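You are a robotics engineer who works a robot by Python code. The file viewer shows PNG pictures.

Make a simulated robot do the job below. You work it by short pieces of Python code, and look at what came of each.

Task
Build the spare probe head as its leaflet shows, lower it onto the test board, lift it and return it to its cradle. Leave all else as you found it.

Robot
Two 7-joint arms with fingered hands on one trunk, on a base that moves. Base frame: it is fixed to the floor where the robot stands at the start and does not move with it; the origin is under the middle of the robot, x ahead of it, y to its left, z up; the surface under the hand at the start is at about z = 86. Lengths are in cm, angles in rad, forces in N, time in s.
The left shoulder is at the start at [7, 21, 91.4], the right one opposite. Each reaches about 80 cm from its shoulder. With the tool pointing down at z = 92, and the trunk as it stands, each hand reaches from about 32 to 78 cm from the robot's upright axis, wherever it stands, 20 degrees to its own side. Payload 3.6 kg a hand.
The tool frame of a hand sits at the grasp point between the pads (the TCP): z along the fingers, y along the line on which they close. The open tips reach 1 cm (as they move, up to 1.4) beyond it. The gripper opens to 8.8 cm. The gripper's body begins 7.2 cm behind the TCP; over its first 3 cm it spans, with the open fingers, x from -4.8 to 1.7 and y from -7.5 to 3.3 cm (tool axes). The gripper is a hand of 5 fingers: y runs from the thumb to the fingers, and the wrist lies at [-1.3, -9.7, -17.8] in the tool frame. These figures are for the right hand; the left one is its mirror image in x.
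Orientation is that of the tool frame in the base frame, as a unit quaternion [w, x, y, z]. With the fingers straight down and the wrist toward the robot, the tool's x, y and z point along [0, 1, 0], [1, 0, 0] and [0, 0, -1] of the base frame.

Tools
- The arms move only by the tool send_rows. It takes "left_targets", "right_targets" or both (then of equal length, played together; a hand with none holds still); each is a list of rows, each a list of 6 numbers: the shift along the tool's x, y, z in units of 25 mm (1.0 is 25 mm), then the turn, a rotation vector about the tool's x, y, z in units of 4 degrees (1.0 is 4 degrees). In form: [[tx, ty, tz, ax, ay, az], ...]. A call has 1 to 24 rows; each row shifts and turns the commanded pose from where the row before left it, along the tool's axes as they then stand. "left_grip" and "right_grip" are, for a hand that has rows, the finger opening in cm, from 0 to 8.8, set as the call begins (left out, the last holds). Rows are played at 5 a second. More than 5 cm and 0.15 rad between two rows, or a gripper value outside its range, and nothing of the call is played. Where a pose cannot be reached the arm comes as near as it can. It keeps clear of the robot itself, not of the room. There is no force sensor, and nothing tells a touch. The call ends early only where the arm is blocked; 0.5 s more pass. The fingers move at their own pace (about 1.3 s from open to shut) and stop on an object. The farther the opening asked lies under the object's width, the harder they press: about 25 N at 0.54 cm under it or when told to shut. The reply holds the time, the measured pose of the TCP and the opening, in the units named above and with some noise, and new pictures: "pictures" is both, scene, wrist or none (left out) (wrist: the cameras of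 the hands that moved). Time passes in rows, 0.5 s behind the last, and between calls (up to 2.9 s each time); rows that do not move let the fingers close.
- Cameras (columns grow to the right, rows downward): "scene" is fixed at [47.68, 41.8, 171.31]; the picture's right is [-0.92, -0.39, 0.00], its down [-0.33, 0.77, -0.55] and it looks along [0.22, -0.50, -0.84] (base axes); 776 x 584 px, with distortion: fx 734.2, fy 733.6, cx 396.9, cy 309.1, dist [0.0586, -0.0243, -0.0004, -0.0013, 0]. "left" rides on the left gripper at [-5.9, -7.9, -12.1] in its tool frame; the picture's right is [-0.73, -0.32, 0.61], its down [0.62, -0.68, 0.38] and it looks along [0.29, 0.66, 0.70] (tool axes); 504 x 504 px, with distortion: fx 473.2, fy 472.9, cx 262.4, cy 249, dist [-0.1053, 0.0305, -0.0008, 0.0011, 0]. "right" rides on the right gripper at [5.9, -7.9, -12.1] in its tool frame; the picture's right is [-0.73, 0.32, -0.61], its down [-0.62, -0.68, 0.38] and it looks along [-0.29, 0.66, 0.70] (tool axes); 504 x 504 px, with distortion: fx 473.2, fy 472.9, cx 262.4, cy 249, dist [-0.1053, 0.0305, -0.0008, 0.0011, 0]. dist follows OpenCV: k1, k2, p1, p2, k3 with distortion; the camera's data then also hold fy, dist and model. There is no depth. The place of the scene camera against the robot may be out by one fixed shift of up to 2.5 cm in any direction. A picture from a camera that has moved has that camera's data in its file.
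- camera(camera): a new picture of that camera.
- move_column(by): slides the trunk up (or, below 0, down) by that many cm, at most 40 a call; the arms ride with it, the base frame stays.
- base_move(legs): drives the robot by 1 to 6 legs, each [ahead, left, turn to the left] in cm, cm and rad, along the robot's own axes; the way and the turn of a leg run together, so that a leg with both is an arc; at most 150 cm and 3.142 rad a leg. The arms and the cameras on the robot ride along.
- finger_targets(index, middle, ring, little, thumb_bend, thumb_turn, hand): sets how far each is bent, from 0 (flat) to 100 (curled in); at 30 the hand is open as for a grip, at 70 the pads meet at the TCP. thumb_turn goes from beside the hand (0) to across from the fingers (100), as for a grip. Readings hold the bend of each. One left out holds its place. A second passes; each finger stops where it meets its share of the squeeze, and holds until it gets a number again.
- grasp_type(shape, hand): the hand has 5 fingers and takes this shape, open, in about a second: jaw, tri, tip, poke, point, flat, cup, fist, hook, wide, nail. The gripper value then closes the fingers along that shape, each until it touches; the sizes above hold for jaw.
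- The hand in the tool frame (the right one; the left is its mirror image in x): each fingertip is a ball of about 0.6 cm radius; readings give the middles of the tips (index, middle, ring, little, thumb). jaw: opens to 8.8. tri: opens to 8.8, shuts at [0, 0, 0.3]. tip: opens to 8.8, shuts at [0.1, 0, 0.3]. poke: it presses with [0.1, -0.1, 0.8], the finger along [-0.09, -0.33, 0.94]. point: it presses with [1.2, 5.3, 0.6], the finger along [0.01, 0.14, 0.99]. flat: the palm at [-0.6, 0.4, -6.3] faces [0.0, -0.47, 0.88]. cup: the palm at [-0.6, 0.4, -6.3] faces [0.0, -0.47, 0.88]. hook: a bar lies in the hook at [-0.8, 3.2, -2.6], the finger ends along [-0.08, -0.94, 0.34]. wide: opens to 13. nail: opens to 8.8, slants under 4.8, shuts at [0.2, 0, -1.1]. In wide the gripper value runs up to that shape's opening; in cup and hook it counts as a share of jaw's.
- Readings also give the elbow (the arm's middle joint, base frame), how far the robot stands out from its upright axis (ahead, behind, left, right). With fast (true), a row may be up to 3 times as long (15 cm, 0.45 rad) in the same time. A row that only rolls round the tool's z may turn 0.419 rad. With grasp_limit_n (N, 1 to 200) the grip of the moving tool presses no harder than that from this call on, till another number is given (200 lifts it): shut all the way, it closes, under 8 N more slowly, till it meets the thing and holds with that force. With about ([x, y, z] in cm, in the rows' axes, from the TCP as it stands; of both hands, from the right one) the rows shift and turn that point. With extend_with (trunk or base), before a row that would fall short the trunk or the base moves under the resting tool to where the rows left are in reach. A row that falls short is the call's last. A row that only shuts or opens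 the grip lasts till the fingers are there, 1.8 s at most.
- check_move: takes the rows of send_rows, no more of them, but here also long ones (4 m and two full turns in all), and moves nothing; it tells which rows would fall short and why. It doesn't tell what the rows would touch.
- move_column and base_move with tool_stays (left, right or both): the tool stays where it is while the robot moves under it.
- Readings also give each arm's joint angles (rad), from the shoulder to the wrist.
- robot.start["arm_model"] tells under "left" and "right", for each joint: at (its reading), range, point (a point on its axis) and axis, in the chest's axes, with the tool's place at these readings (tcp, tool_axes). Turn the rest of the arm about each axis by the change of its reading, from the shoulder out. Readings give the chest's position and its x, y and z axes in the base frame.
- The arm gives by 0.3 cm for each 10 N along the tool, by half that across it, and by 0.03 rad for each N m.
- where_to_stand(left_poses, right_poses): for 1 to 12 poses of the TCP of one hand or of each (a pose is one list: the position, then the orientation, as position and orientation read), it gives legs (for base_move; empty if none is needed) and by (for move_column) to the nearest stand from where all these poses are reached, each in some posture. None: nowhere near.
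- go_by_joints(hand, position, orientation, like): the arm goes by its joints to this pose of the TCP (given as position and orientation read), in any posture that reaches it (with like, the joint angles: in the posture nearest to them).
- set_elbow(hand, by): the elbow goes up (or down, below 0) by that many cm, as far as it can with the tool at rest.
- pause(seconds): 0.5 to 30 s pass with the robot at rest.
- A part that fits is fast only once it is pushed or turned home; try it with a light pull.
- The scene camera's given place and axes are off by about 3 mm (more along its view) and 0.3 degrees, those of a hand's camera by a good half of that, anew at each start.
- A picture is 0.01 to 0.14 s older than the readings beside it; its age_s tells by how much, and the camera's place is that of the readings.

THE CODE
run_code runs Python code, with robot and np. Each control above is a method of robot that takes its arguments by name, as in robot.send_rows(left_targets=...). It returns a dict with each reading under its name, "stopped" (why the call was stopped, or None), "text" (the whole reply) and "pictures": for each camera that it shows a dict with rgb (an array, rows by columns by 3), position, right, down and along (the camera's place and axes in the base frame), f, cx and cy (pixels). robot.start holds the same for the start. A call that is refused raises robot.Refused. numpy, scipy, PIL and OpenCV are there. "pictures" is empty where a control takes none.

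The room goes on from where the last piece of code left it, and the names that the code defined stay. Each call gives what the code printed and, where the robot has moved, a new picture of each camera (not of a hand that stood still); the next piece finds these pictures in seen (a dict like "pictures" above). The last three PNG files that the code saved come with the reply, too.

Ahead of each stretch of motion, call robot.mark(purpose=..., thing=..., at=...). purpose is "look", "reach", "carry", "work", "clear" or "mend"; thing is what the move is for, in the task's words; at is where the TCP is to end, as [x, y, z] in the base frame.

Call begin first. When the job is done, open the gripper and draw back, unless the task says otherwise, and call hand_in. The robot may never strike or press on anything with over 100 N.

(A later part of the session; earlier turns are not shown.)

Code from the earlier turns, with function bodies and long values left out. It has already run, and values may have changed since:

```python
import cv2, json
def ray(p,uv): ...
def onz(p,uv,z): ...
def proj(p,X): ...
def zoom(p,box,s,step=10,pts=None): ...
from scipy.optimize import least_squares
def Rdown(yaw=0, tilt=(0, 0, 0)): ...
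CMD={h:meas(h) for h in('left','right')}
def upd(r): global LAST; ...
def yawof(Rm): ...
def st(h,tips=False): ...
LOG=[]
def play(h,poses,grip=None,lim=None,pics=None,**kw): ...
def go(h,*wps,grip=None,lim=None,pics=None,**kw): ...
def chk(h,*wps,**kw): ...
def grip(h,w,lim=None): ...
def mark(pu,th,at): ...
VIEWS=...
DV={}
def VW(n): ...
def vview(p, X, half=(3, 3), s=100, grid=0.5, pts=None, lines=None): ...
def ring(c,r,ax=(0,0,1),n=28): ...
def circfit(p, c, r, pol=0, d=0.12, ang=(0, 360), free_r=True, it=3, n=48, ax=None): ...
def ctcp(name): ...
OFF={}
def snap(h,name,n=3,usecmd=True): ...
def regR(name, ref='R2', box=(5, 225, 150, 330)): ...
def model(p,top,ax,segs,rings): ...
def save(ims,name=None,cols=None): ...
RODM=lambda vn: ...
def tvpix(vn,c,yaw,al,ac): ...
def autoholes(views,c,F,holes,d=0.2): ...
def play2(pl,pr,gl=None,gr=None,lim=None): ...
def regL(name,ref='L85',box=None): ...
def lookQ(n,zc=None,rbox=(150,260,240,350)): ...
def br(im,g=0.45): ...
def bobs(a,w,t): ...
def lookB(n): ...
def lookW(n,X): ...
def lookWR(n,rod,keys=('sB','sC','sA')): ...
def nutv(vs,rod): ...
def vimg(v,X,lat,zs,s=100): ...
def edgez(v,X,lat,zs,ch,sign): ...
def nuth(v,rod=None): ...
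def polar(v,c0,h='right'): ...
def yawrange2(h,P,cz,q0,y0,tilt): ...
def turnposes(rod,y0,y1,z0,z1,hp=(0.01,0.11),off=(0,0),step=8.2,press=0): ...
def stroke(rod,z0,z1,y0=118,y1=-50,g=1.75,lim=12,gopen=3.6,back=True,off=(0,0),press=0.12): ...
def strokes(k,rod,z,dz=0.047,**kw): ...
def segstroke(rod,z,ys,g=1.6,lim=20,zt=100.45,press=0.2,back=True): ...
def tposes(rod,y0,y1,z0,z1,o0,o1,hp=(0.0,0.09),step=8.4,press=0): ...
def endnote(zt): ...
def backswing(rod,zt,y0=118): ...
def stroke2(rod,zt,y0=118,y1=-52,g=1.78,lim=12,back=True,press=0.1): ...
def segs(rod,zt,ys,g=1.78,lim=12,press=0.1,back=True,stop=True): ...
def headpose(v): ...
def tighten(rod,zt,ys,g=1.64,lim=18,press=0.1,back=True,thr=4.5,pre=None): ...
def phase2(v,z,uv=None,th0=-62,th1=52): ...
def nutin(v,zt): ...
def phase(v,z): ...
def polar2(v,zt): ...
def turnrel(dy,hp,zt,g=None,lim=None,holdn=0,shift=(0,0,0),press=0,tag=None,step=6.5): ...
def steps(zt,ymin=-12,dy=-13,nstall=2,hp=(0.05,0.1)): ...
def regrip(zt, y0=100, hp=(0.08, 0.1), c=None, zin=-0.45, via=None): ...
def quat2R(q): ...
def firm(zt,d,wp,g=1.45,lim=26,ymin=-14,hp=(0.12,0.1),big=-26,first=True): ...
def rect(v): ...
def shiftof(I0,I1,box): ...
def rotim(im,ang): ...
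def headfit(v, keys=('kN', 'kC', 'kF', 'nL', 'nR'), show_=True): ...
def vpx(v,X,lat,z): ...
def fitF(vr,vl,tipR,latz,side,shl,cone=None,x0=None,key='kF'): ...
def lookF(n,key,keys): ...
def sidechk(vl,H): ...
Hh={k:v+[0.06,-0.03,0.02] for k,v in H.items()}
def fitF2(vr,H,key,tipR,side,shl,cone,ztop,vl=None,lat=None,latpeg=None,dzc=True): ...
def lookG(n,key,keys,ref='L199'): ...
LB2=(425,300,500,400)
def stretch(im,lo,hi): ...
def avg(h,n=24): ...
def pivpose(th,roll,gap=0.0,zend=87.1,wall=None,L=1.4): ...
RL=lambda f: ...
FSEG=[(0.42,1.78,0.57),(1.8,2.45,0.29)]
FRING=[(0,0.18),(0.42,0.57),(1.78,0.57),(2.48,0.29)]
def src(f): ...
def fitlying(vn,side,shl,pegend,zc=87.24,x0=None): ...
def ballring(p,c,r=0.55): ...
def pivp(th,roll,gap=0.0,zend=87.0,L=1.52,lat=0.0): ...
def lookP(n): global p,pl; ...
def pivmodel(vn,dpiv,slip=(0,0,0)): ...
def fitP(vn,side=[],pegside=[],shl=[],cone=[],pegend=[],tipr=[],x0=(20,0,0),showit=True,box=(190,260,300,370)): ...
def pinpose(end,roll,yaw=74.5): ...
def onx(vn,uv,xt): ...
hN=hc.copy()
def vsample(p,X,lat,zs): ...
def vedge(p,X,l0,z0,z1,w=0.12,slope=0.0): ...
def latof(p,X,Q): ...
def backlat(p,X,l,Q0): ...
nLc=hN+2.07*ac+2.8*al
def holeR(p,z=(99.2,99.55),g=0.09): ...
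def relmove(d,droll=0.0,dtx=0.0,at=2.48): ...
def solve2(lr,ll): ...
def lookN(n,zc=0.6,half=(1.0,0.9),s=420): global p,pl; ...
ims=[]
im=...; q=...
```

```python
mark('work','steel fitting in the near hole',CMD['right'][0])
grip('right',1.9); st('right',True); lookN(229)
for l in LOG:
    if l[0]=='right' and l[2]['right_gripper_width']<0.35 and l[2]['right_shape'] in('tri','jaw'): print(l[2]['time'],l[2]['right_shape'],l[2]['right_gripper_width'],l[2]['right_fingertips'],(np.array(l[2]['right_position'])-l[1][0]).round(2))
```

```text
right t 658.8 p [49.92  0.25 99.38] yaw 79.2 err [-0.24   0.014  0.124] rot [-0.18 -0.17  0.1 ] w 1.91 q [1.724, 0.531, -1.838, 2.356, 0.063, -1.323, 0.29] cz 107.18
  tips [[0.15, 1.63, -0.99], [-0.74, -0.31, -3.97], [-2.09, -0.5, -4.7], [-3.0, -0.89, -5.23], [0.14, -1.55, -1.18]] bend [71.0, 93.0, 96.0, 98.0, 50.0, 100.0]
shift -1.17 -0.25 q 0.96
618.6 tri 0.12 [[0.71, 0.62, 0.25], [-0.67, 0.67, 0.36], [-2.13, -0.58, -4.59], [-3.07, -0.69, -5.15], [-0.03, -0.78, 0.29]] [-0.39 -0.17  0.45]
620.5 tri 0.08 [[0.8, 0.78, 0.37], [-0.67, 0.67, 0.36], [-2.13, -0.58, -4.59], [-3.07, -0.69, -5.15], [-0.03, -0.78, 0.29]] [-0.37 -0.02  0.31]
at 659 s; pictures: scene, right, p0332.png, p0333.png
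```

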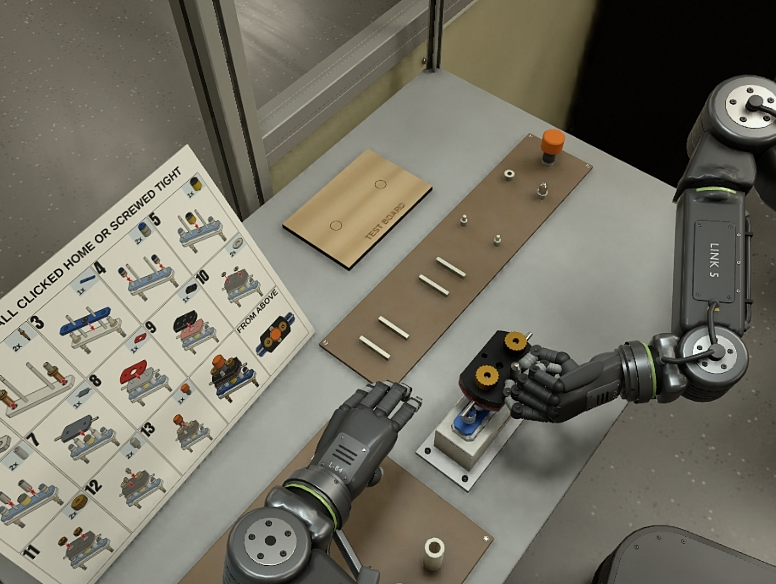

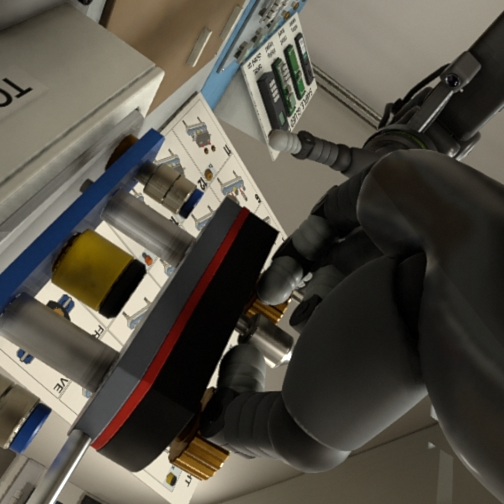

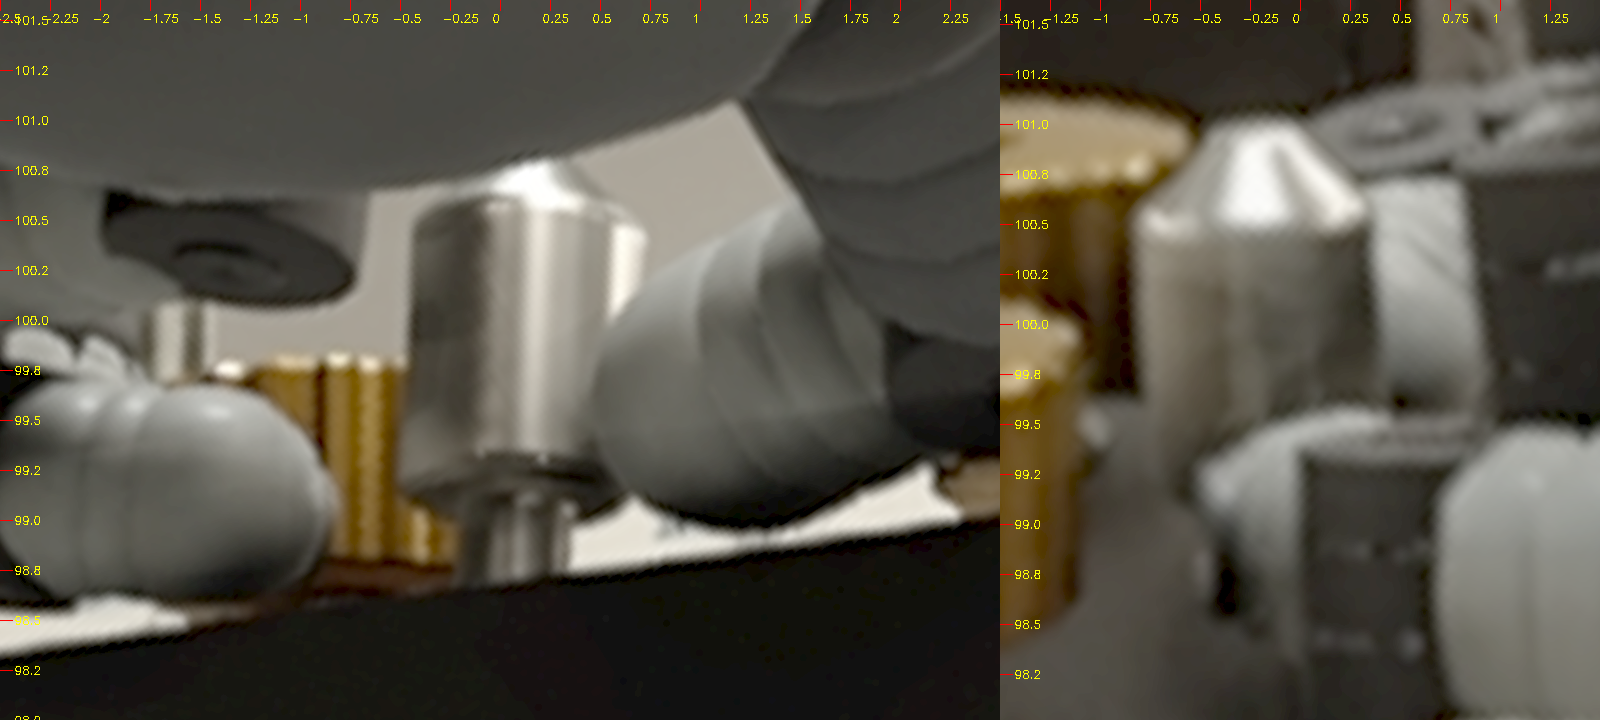

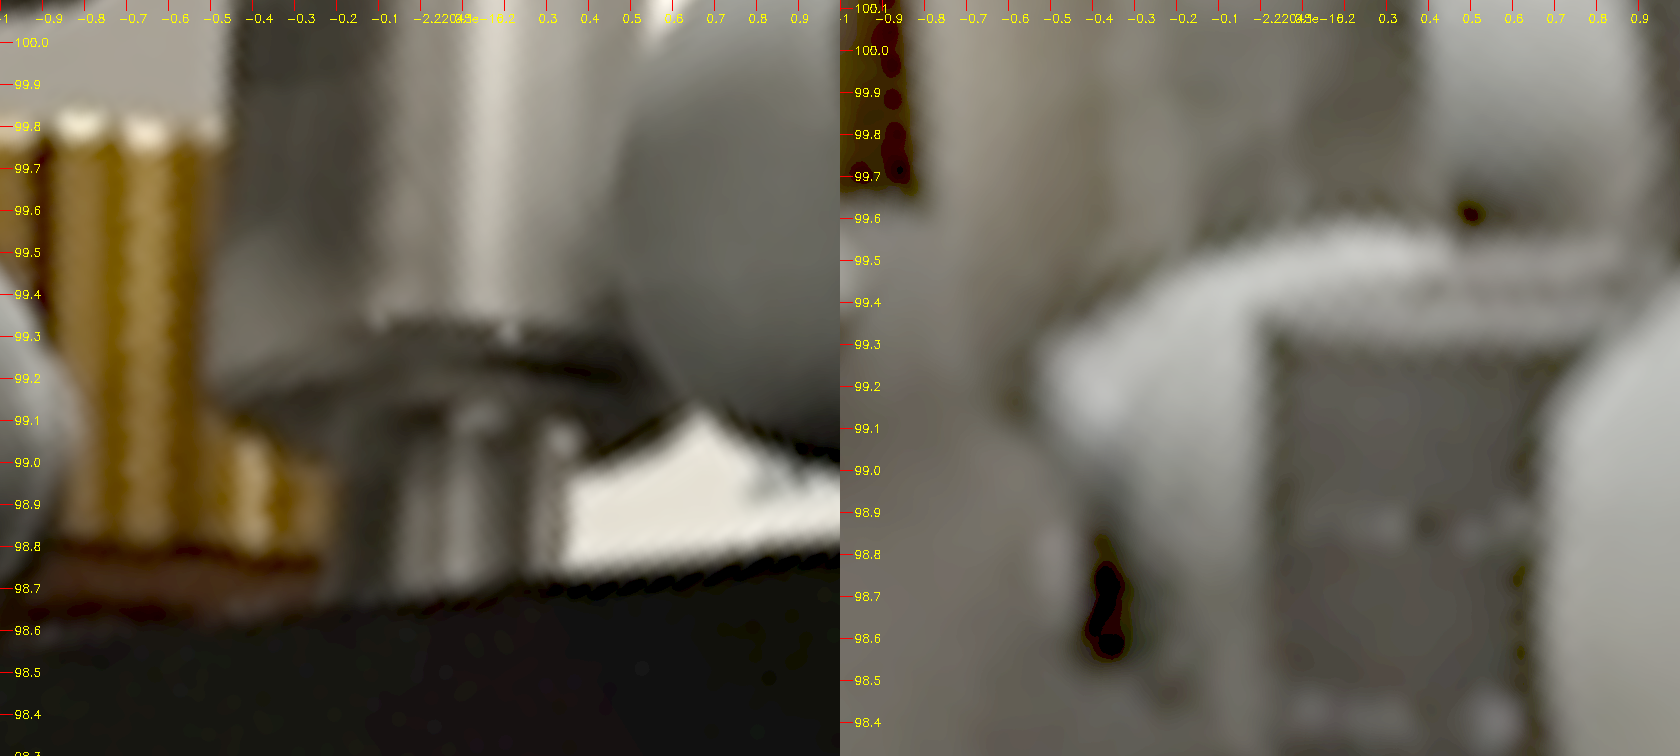

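```python
c,Tc=CMD['right']; Tv=Rdown(5); print(OFF['right'][0])
pk=np.array([0.02,0.2,0.33])  # pocket centre in the tool frame
top=hN+[0.12,-0.04,2.42]
hover=(top+[0,0,2.6]-Tv@pk-np.array([-0.33,0.0,0.2]),Tv)
chk('right',(c+[0,0,3.2],Tc),hover,v=2.5,w=0.14,blend=0.8)
mark('reach','top of the steel fitting',hover[0]-[0,0,2.0])
go('right',(c+[0,0,1.6],Tc),(c+[0,0,3.4],Tc),hover,v=2.0,w=0.14,acc=0.7,blend=0.8); st('right')
upd(robot.grasp_type(shape='tri',hand='right'))
c,Tc=CMD['right']; go('right',(c+[0,0,-1.2],Tc),grip=0.15,lim=12,n=7); st('right',True)
snap('right','R230',10); snap('left','L230',8,usecmd=False); regR('L230',ref='L199',box=LB2); DV['R230']=DV['R191'].copy(); p=VW('R230'); pl=VW('L230')
save([br(zoom(p,(120,260,300,440),5,10),0.45),br(vview(pl,Hh['kN']+[0,0,2.2],(2,2.8),160,0.25),0.5)])
```

```text
[-0.416  0.18   0.08 ]
every row is in reach
right fingertips at the last pose, as now bent (base frame): [[50.4, 0.8, 104.8], [48.6, -0.2, 107.8], [48.5, -1.7, 108.5], [48.3, -2.6, 109.1], [47.2, 0.5, 105.0]]
right t 663.0 p [ 48.84   0.59 103.82] yaw 4.8 err [-0.268  0.234  0.07 ] rot [-0.17  0.15 -0.22] w 1.91 q [2.286, 0.354, -1.897, 1.876, 1.546, -1.215, 1.445] cz 107.36
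right t 665.9 p [ 48.93   0.59 102.81] yaw 4.9 err [-0.178  0.234  0.26 ] rot [-0.18  0.32 -0.06] w 3.05 q [2.269, 0.351, -1.909, 1.89, 1.518, -1.203, 1.47] cz 107.36
  tips [[0.71, 2.1, 0.26], [-0.86, 1.86, 0.3], [-2.09, -0.63, -4.65], [-2.98, -0.78, -5.17], [0.01, -2.26, 0.34]] bend [56.0, 58.0, 95.0, 96.0, 53.0, 100.0]
shift -0.92 -0.7 q 0.96
at 667 s; pictures: scene, right, p0334.png
```

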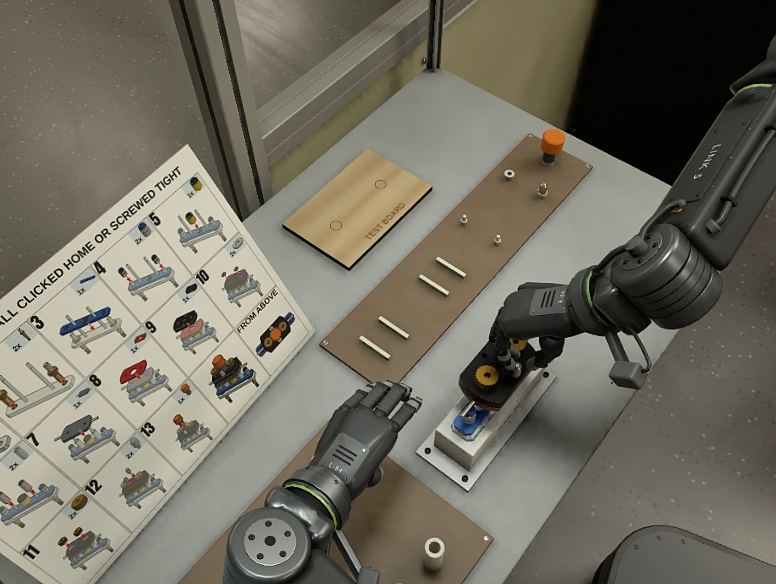

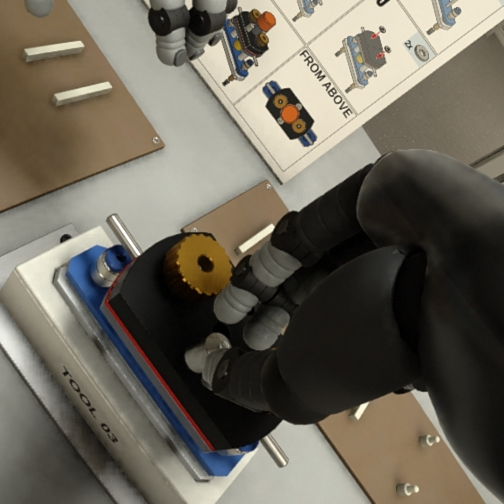

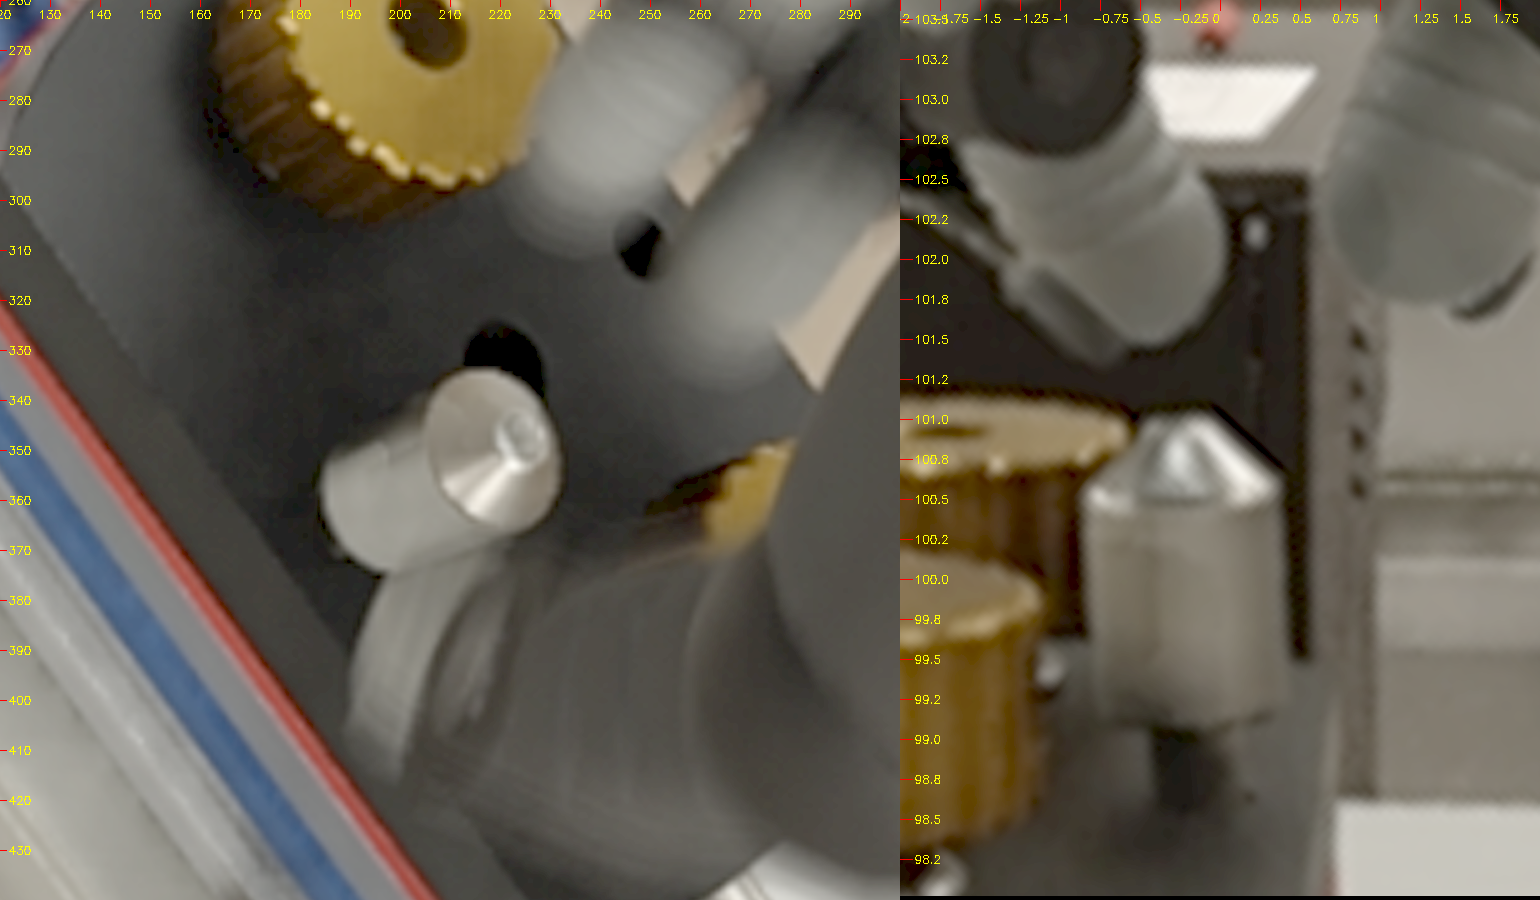

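```python
snap('right','R231',10); snap('left','L231',12,usecmd=False); regR('L231',ref='L199',box=LB2); DV['R231']=DV['R191'].copy(); p=VW('R231'); pl=VW('L231'); st('right',True)
save([br(zoom(p,(160,270,290,400),7,10),0.45),br(vview(pl,Hh['kN']+[0,0,2.2],(2,2.8),160,0.25),0.5)])
save([br(vview(VW(v),Hh['kN']+[0,0,0.7],(1.3,1.2),230,0.25),0.3) for v in ('L223','L224','L231')])
```

```text
shift -0.92 -0.7 q 0.96
right t 665.9 p [ 48.93   0.59 102.81] yaw 4.9 err [-0.178  0.234  0.26 ] rot [-0.18  0.32 -0.06] w 3.05 q [2.269, 0.351, -1.909, 1.89, 1.518, -1.203, 1.47] cz 107.36
  tips [[0.71, 2.1, 0.26], [-0.86, 1.86, 0.3], [-2.09, -0.63, -4.65], [-2.98, -0.78, -5.17], [0.01, -2.26, 0.34]] bend [56.0, 58.0, 95.0, 96.0, 53.0, 100.0]
at 667 s; pictures: p0335.png, p0336.png
```

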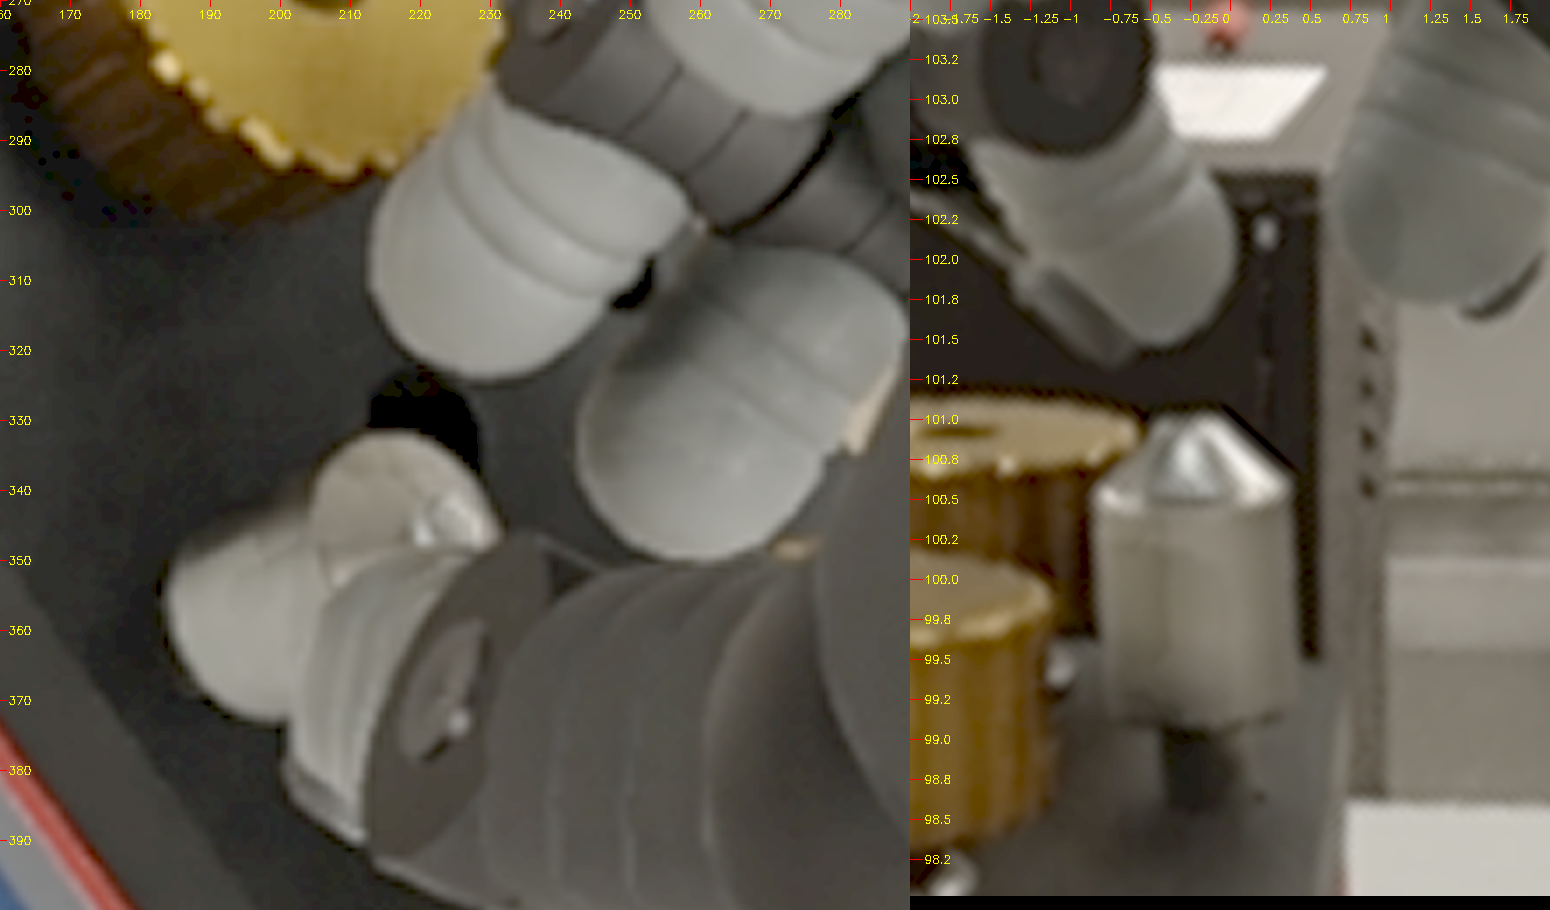

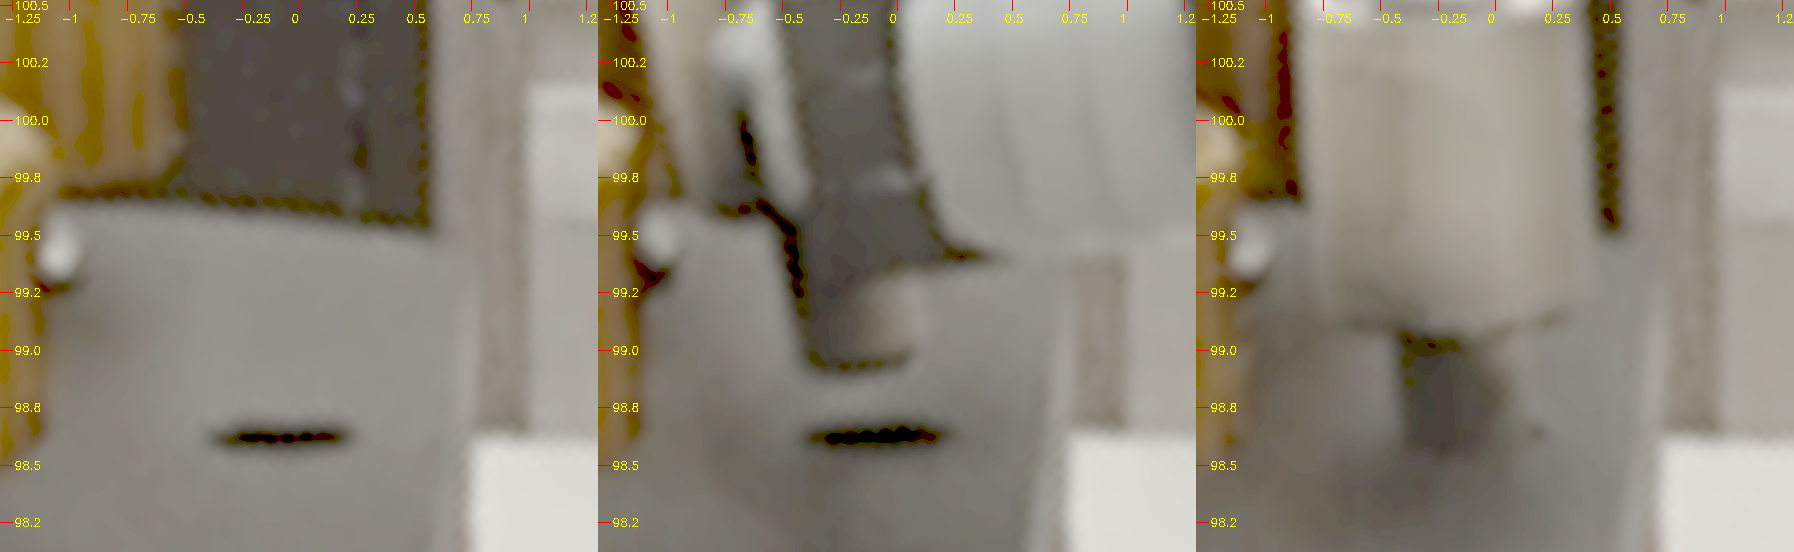

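```python
p=VW('R231'); P,T=ctcp('R231'); 
def ballfit(p,uv,z,r=0.57):
    c=onz(p,np.array(uv,float),z); return c
zb=102.2
ci=onz(p,np.array([229.3,307.3]),zb); cm=onz(p,np.array([259.3,333.2]),zb); tp=onz(p,np.array([223.3,344.3]),101.02)
print('tcp',P,'index',T.T@(ci-P),'middle',T.T@(cm-P),'tip',tp,T.T@(tp-P))
c1,r1=circfit(p,onz(p,np.array([206.5,262.]),100.44),0.38,d=0.15,pol=0); print('nut hole',c1,r1,'expected',nLc)
X=Hh['kN']; d=X-pl['position']; d[2]=0; d/=np.linalg.norm(d); eL_=np.array([d[1],-d[0],0]); print(eL_)
for nm,v in [('index',[0.71,0.62,0.3]),('middle',[-0.67,0.67,0.33]),('thumb',[-0.03,-0.78,0.3])]: print(nm,(P+T@np.array(v)-tp)@eL_-0.235,(P+T@np.array(v))[2])
save([br(zoom(p,(160,240,290,400),6,10,pts=proj(p,np.r_[ballring(p,ci),ballring(p,cm),ring(c1,r1,n=16),model(p,tp,np.array([0.047,-0.02,1]),FSEG,FRING)])),0.45)])
```

```text
tcp [ 48.785   0.584 102.695] index [0.723 0.956 0.492] middle [-0.728  0.88   0.495] tip [ 49.151   0.442 101.02 ] [-0.168  0.356  1.674]
nut hole [ 51.756   2.578 100.44 ] 0.3689434682649775 expected [51.593  2.584 98.6  ]
[-0.979  0.204  0.   ]
index -0.2384016299686123 102.39244960937611
middle -0.6804024917433761 102.36504692931223
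thumb 0.8919654255800041 102.39553645775369
at 667 s; pictures: p0337.png
```

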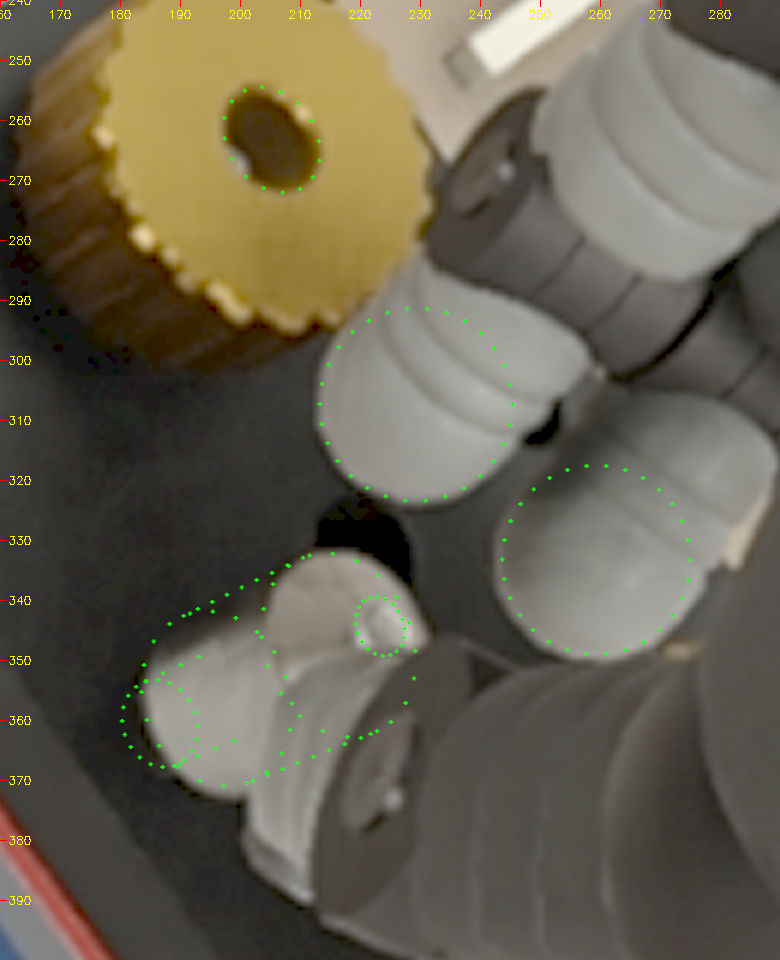

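```python
c,Tc=CMD['right']
go('right',(c+[0.07,-0.22,-0.35],Tc),(c+[0.07,-0.22,-0.8],Tc),v=0.35,n=4,blend=0.1); st('right',True)
def lookV(n,X=None,box=(180,270,300,390)):
    global p,pl
    X=Hh['kN'] if X is None else X
    snap('right',f'R{n}',10); snap('left',f'L{n}',10,usecmd=False); regR(f'L{n}',ref='L199',box=LB2); DV[f'R{n}']=DV['R191'].copy(); p=VW(f'R{n}'); pl=VW(f'L{n}')
    save([br(zoom(p,box,7,10),0.45),br(vview(pl,X+[0,0,1.8],(2,2.2),190,0.25),0.45)])
lookV(232)
```

```text
right t 668.0 p [ 48.83   0.29 101.78] yaw 4.9 err [-0.348  0.154  0.03 ] rot [-0.18  0.32 -0.06] w 0.0 q [2.257, 0.358, -1.92, 1.911, 1.492, -1.194, 1.491] cz 107.36
  tips [[0.59, 0.16, 0.27], [-1.02, -0.11, 0.19], [-2.05, -0.64, -5.12], [-3.04, -0.72, -5.69], [-0.13, -0.24, 0.08]] bend [71.0, 72.0, 99.0, 100.0, 71.0, 100.0]
shift -1.46 -0.47 q 0.95
at 668 s; pictures: scene, right, p0338.png
```

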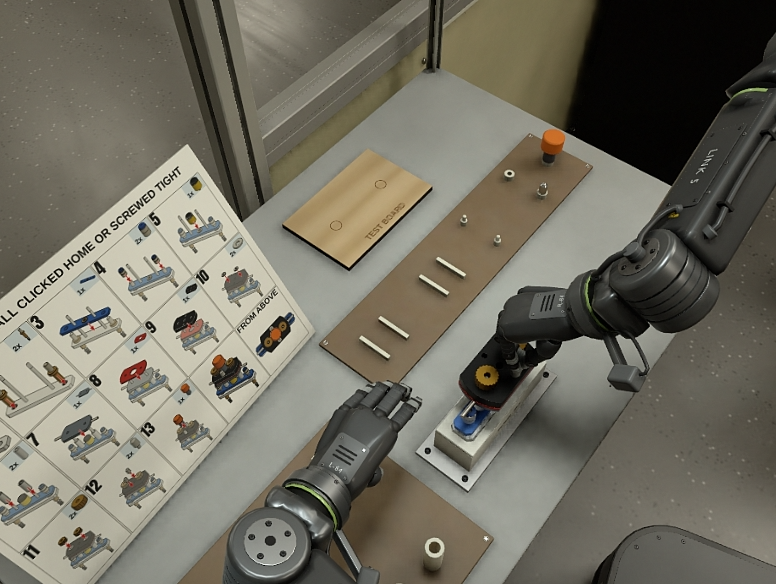

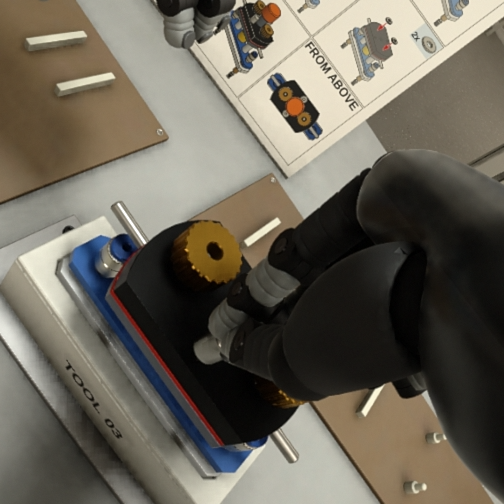

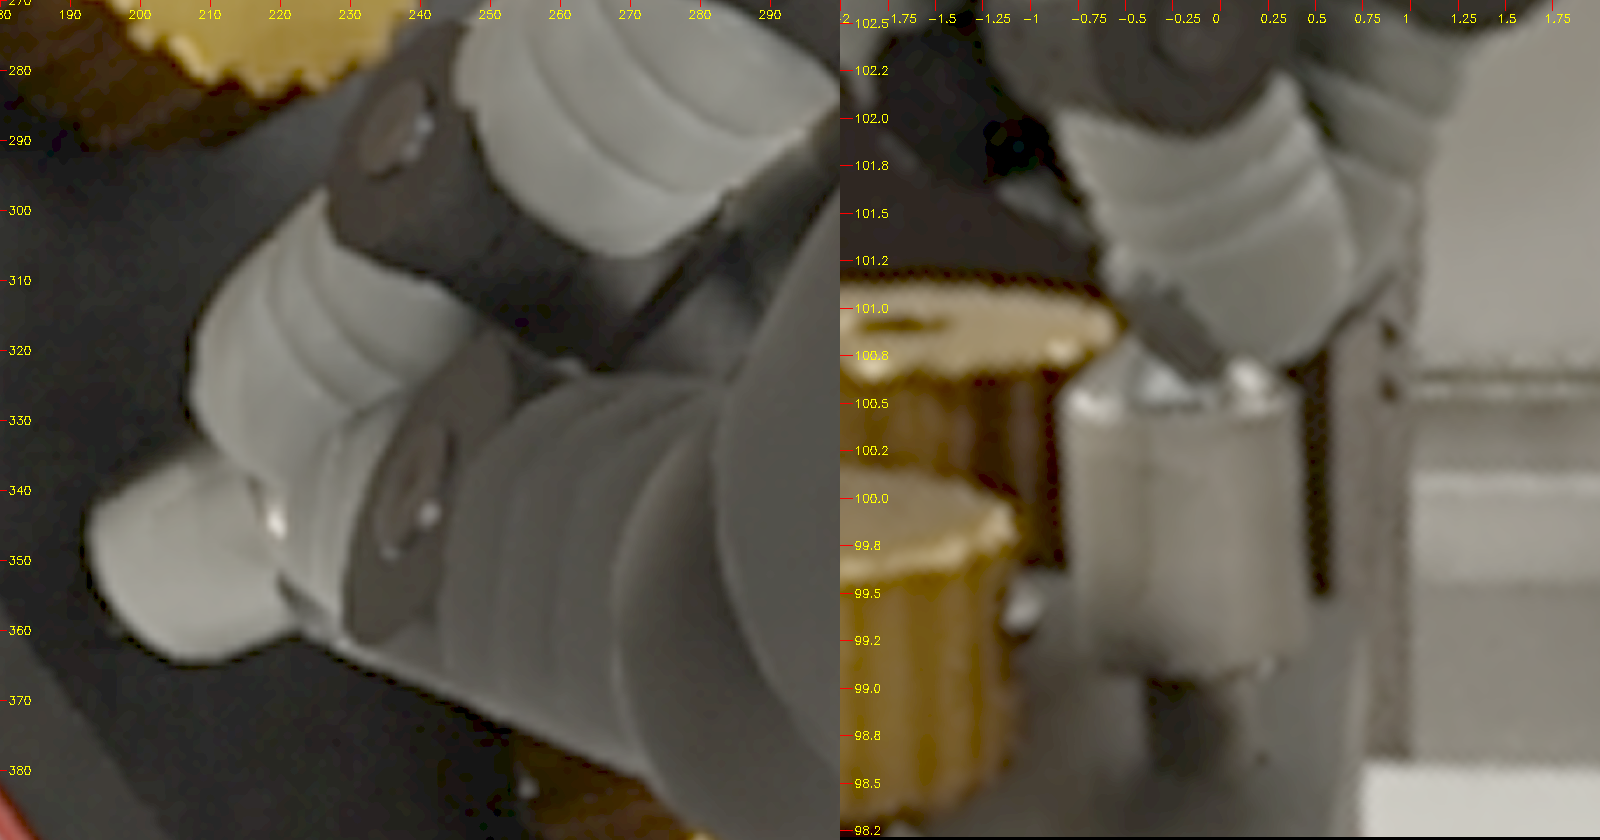

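```python
r=upd(robot.finger_targets(index=68,middle=67,thumb_bend=67.5,hand='right')); st('right',True)
lookV(233)
def pinfit(vn,pts_side,pts_shl,ztop,axis=None):
    # pin in the view's frame, in tool coordinates; hand height taken from dz
    p=VW(vn); P,T=ctcp(vn)
    def dist(Q,uv): return np.min(np.linalg.norm(proj(p,Q)-uv,axis=1))
    def f(x):
        a=axis/np.linalg.norm(axis); t=np.r_[x,ztop]; ts=np.linspace(0.3,2.0,300); c=t-ts[:,None]*a; e=np.cross(a,c-p['position']); e/=np.linalg.norm(e,axis=1)[:,None]
        Rg=ring(t-1.79*a,0.57,a,n=500); return [dist(np.r_[c+0.57*e,c-0.57*e],np.array(q)) for q in pts_side]+[dist(Rg,np.array(q)) for q in pts_shl]
    best=min((least_squares(f,hN[:2]+d,x_scale=0.1) for d in ([0.1,0],[0.3,0],[0.1,-0.1])),key=lambda s:s.cost); t=np.r_[best.x,ztop]; print(best.fun.round(1),t,'tool',T.T@(t-P)); return t
```

```text
right t 669.4 p [ 48.84   0.29 101.79] yaw 4.9 err [-0.338  0.154  0.04 ] rot [-0.18  0.32 -0.06] w 0.82 q [2.257, 0.358, -1.92, 1.911, 1.492, -1.194, 1.489] cz 107.36
  tips [[0.5, 1.17, 0.63], [-0.98, 0.88, 0.21], [-2.01, -0.65, -5.46], [-3.08, -0.64, -5.98], [-0.21, -0.96, 0.17]] bend [59.0, 67.0, 100.0, 100.0, 67.0, 100.0]
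shift -0.84 -0.65 q 0.96
at 669 s; pictures: scene, right, p0339.png
```

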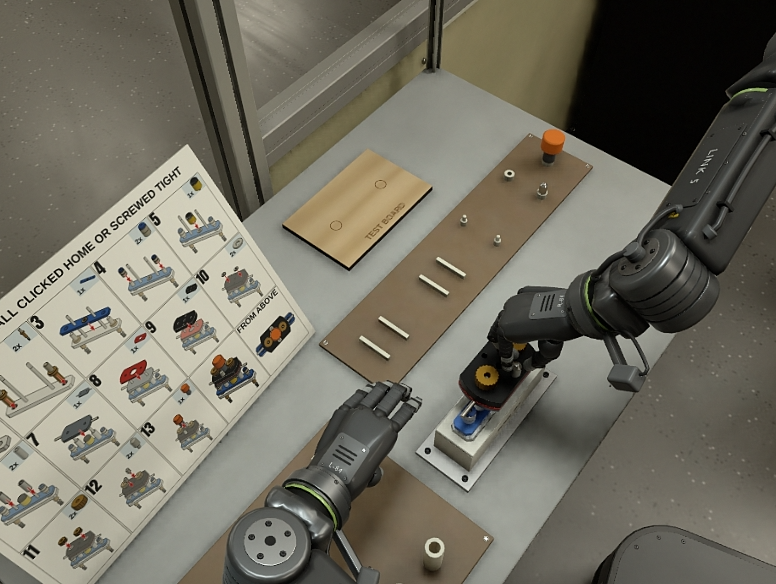

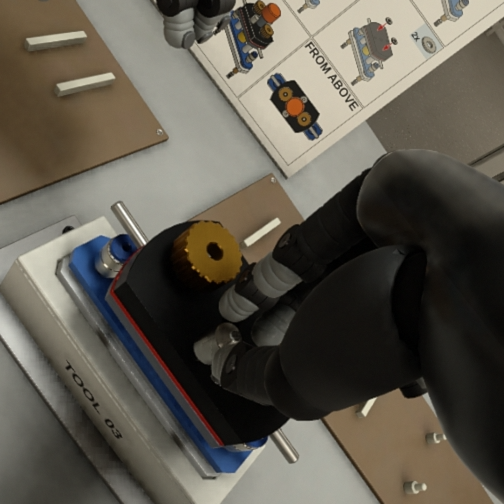

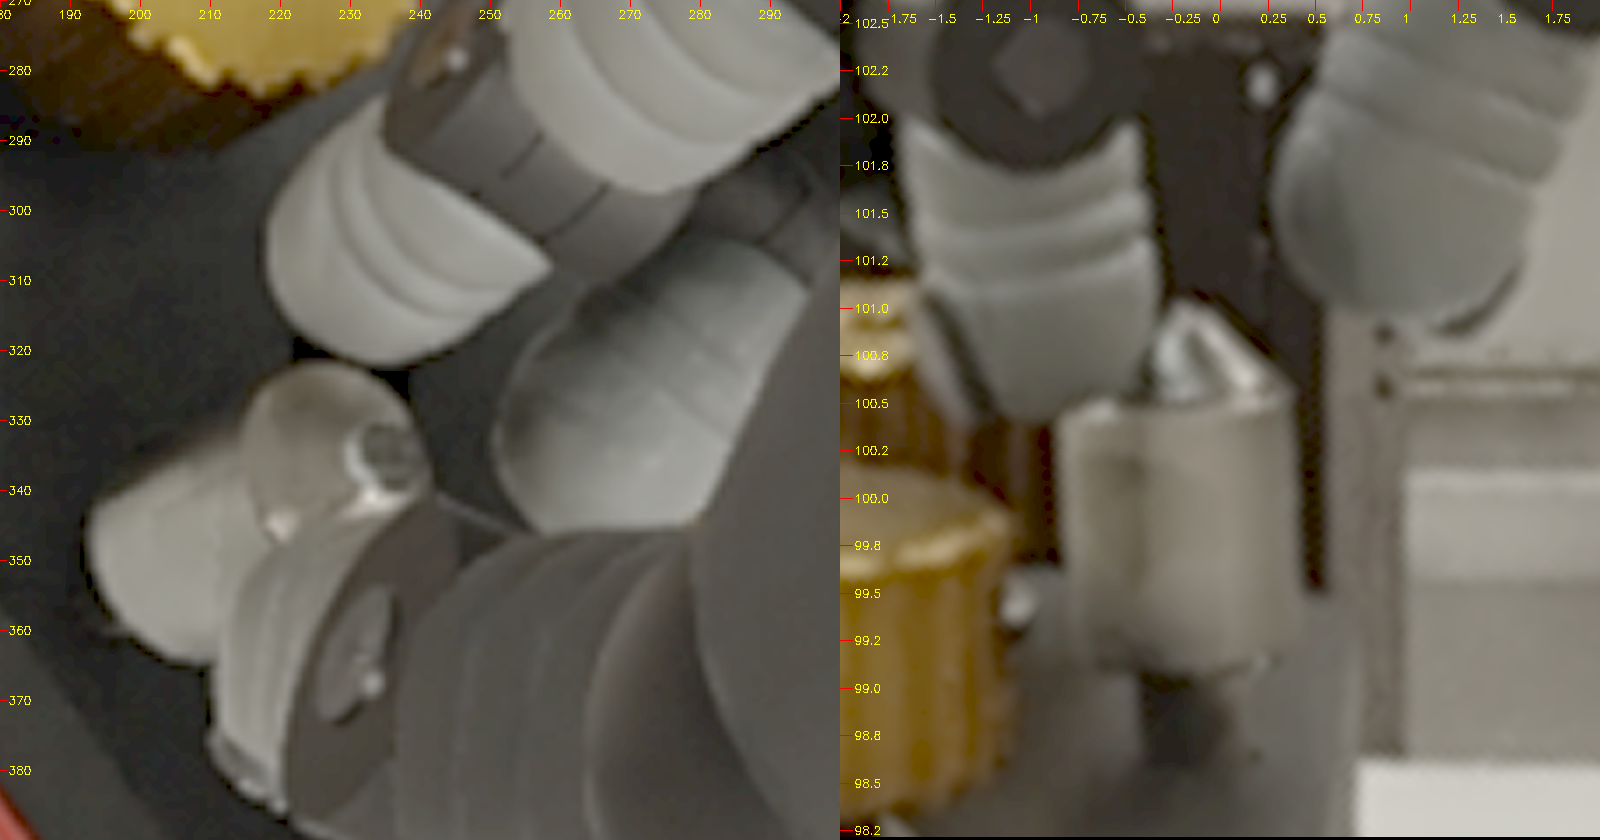

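```python
play('right',[CMD['right']]*3,grip=0.3,lim=30); st('right',True)
lookV(234)
```

```text
right t 670.6 p [ 48.84   0.29 101.79] yaw 4.9 err [-0.338  0.154  0.04 ] rot [-0.18  0.32 -0.06] w 0.06 q [2.257, 0.358, -1.92, 1.911, 1.492, -1.194, 1.489] cz 107.36
  tips [[0.66, 0.64, 0.54], [-0.77, 0.72, 0.21], [-2.19, -0.52, -4.72], [-3.06, -0.73, -5.21], [0.01, -0.81, 0.24]] bend [65.0, 69.0, 95.0, 96.0, 68.0, 100.0]
shift -0.83 -0.63 q 0.96
at 671 s; pictures: scene, right, p0340.png
```

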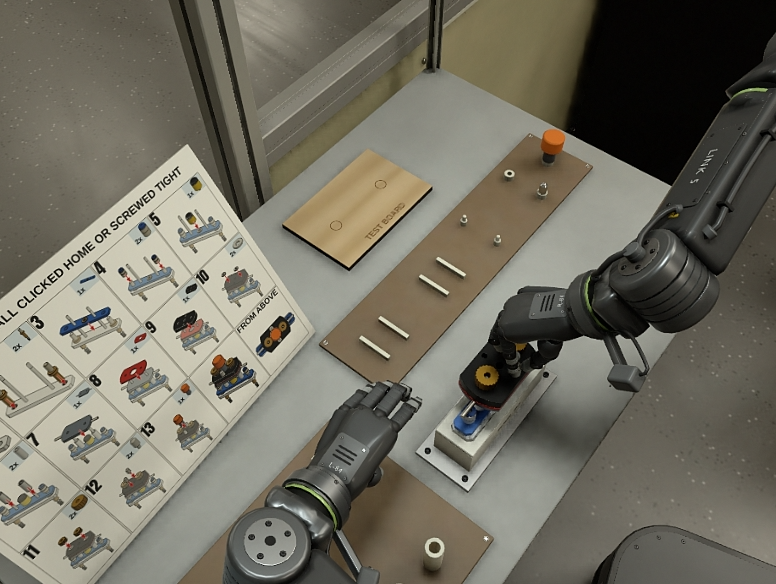

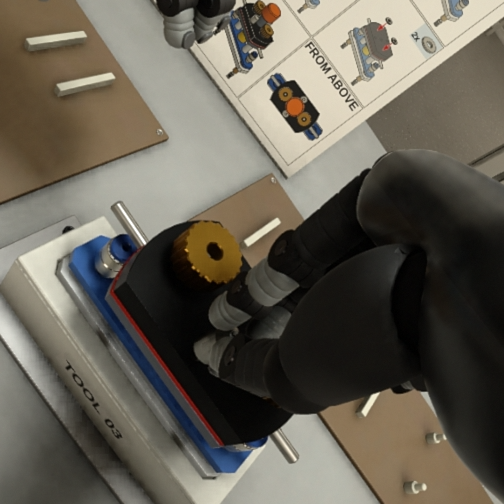

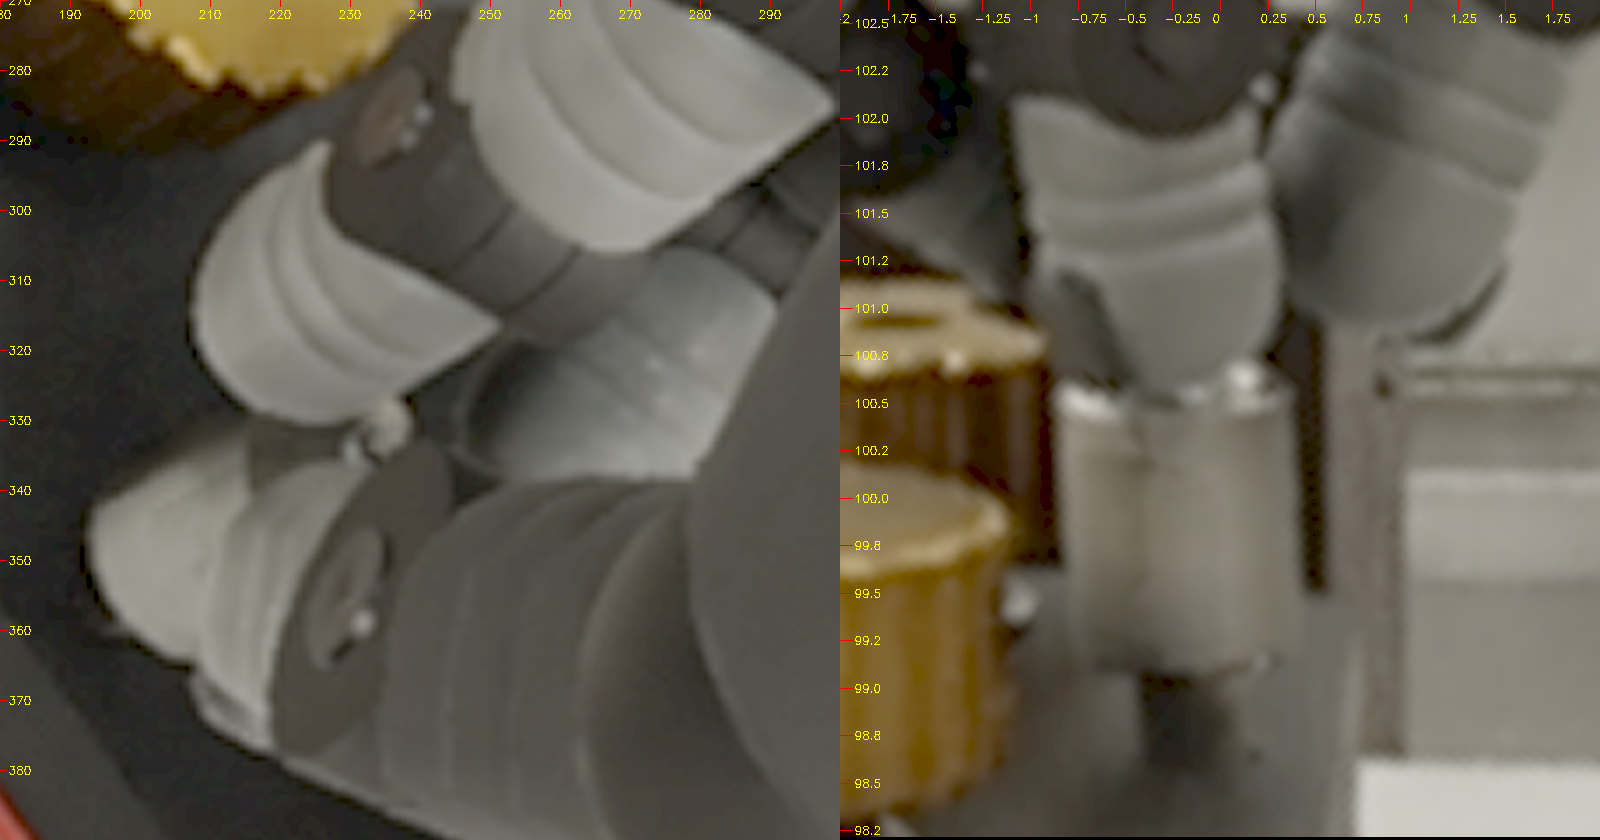

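```python
p=VW('R233'); P,T=ctcp('R233'); o=T.T@(p['position']-P); d=T.T@ray(p,np.array([234.3,334.7])); print('tip in tool',[(o+d*(z-o[2])/d[2]).round(2) for z in (0.62,0.72,0.82)])
c,Tc=CMD['right']
go('right',(c+[0.03,0,0.3],Tc),(c+Tc@np.array([0.03,0.25,-0.3]),Tc),v=0.3,n=3,blend=0.05); st('right',True); lookV(235)
```

```text
tip in tool [array([0.07, 0.28, 0.62]), array([0.02, 0.35, 0.72]), array([-0.02,  0.41,  0.82])]
right t 671.8 p [ 49.12   0.13 101.94] yaw 4.9 err [-0.304 -0.058 -0.11 ] rot [-0.18  0.32 -0.06] w 0.06 q [2.255, 0.361, -1.916, 1.901, 1.497, -1.196, 1.475] cz 107.36
  tips [[0.66, 0.64, 0.54], [-0.77, 0.72, 0.21], [-2.19, -0.52, -4.72], [-3.06, -0.73, -5.21], [0.01, -0.81, 0.24]] bend [64.0, 69.0, 95.0, 96.0, 68.0, 100.0]
shift -0.87 -0.7 q 0.97
at 672 s; pictures: scene, p0341.png
```

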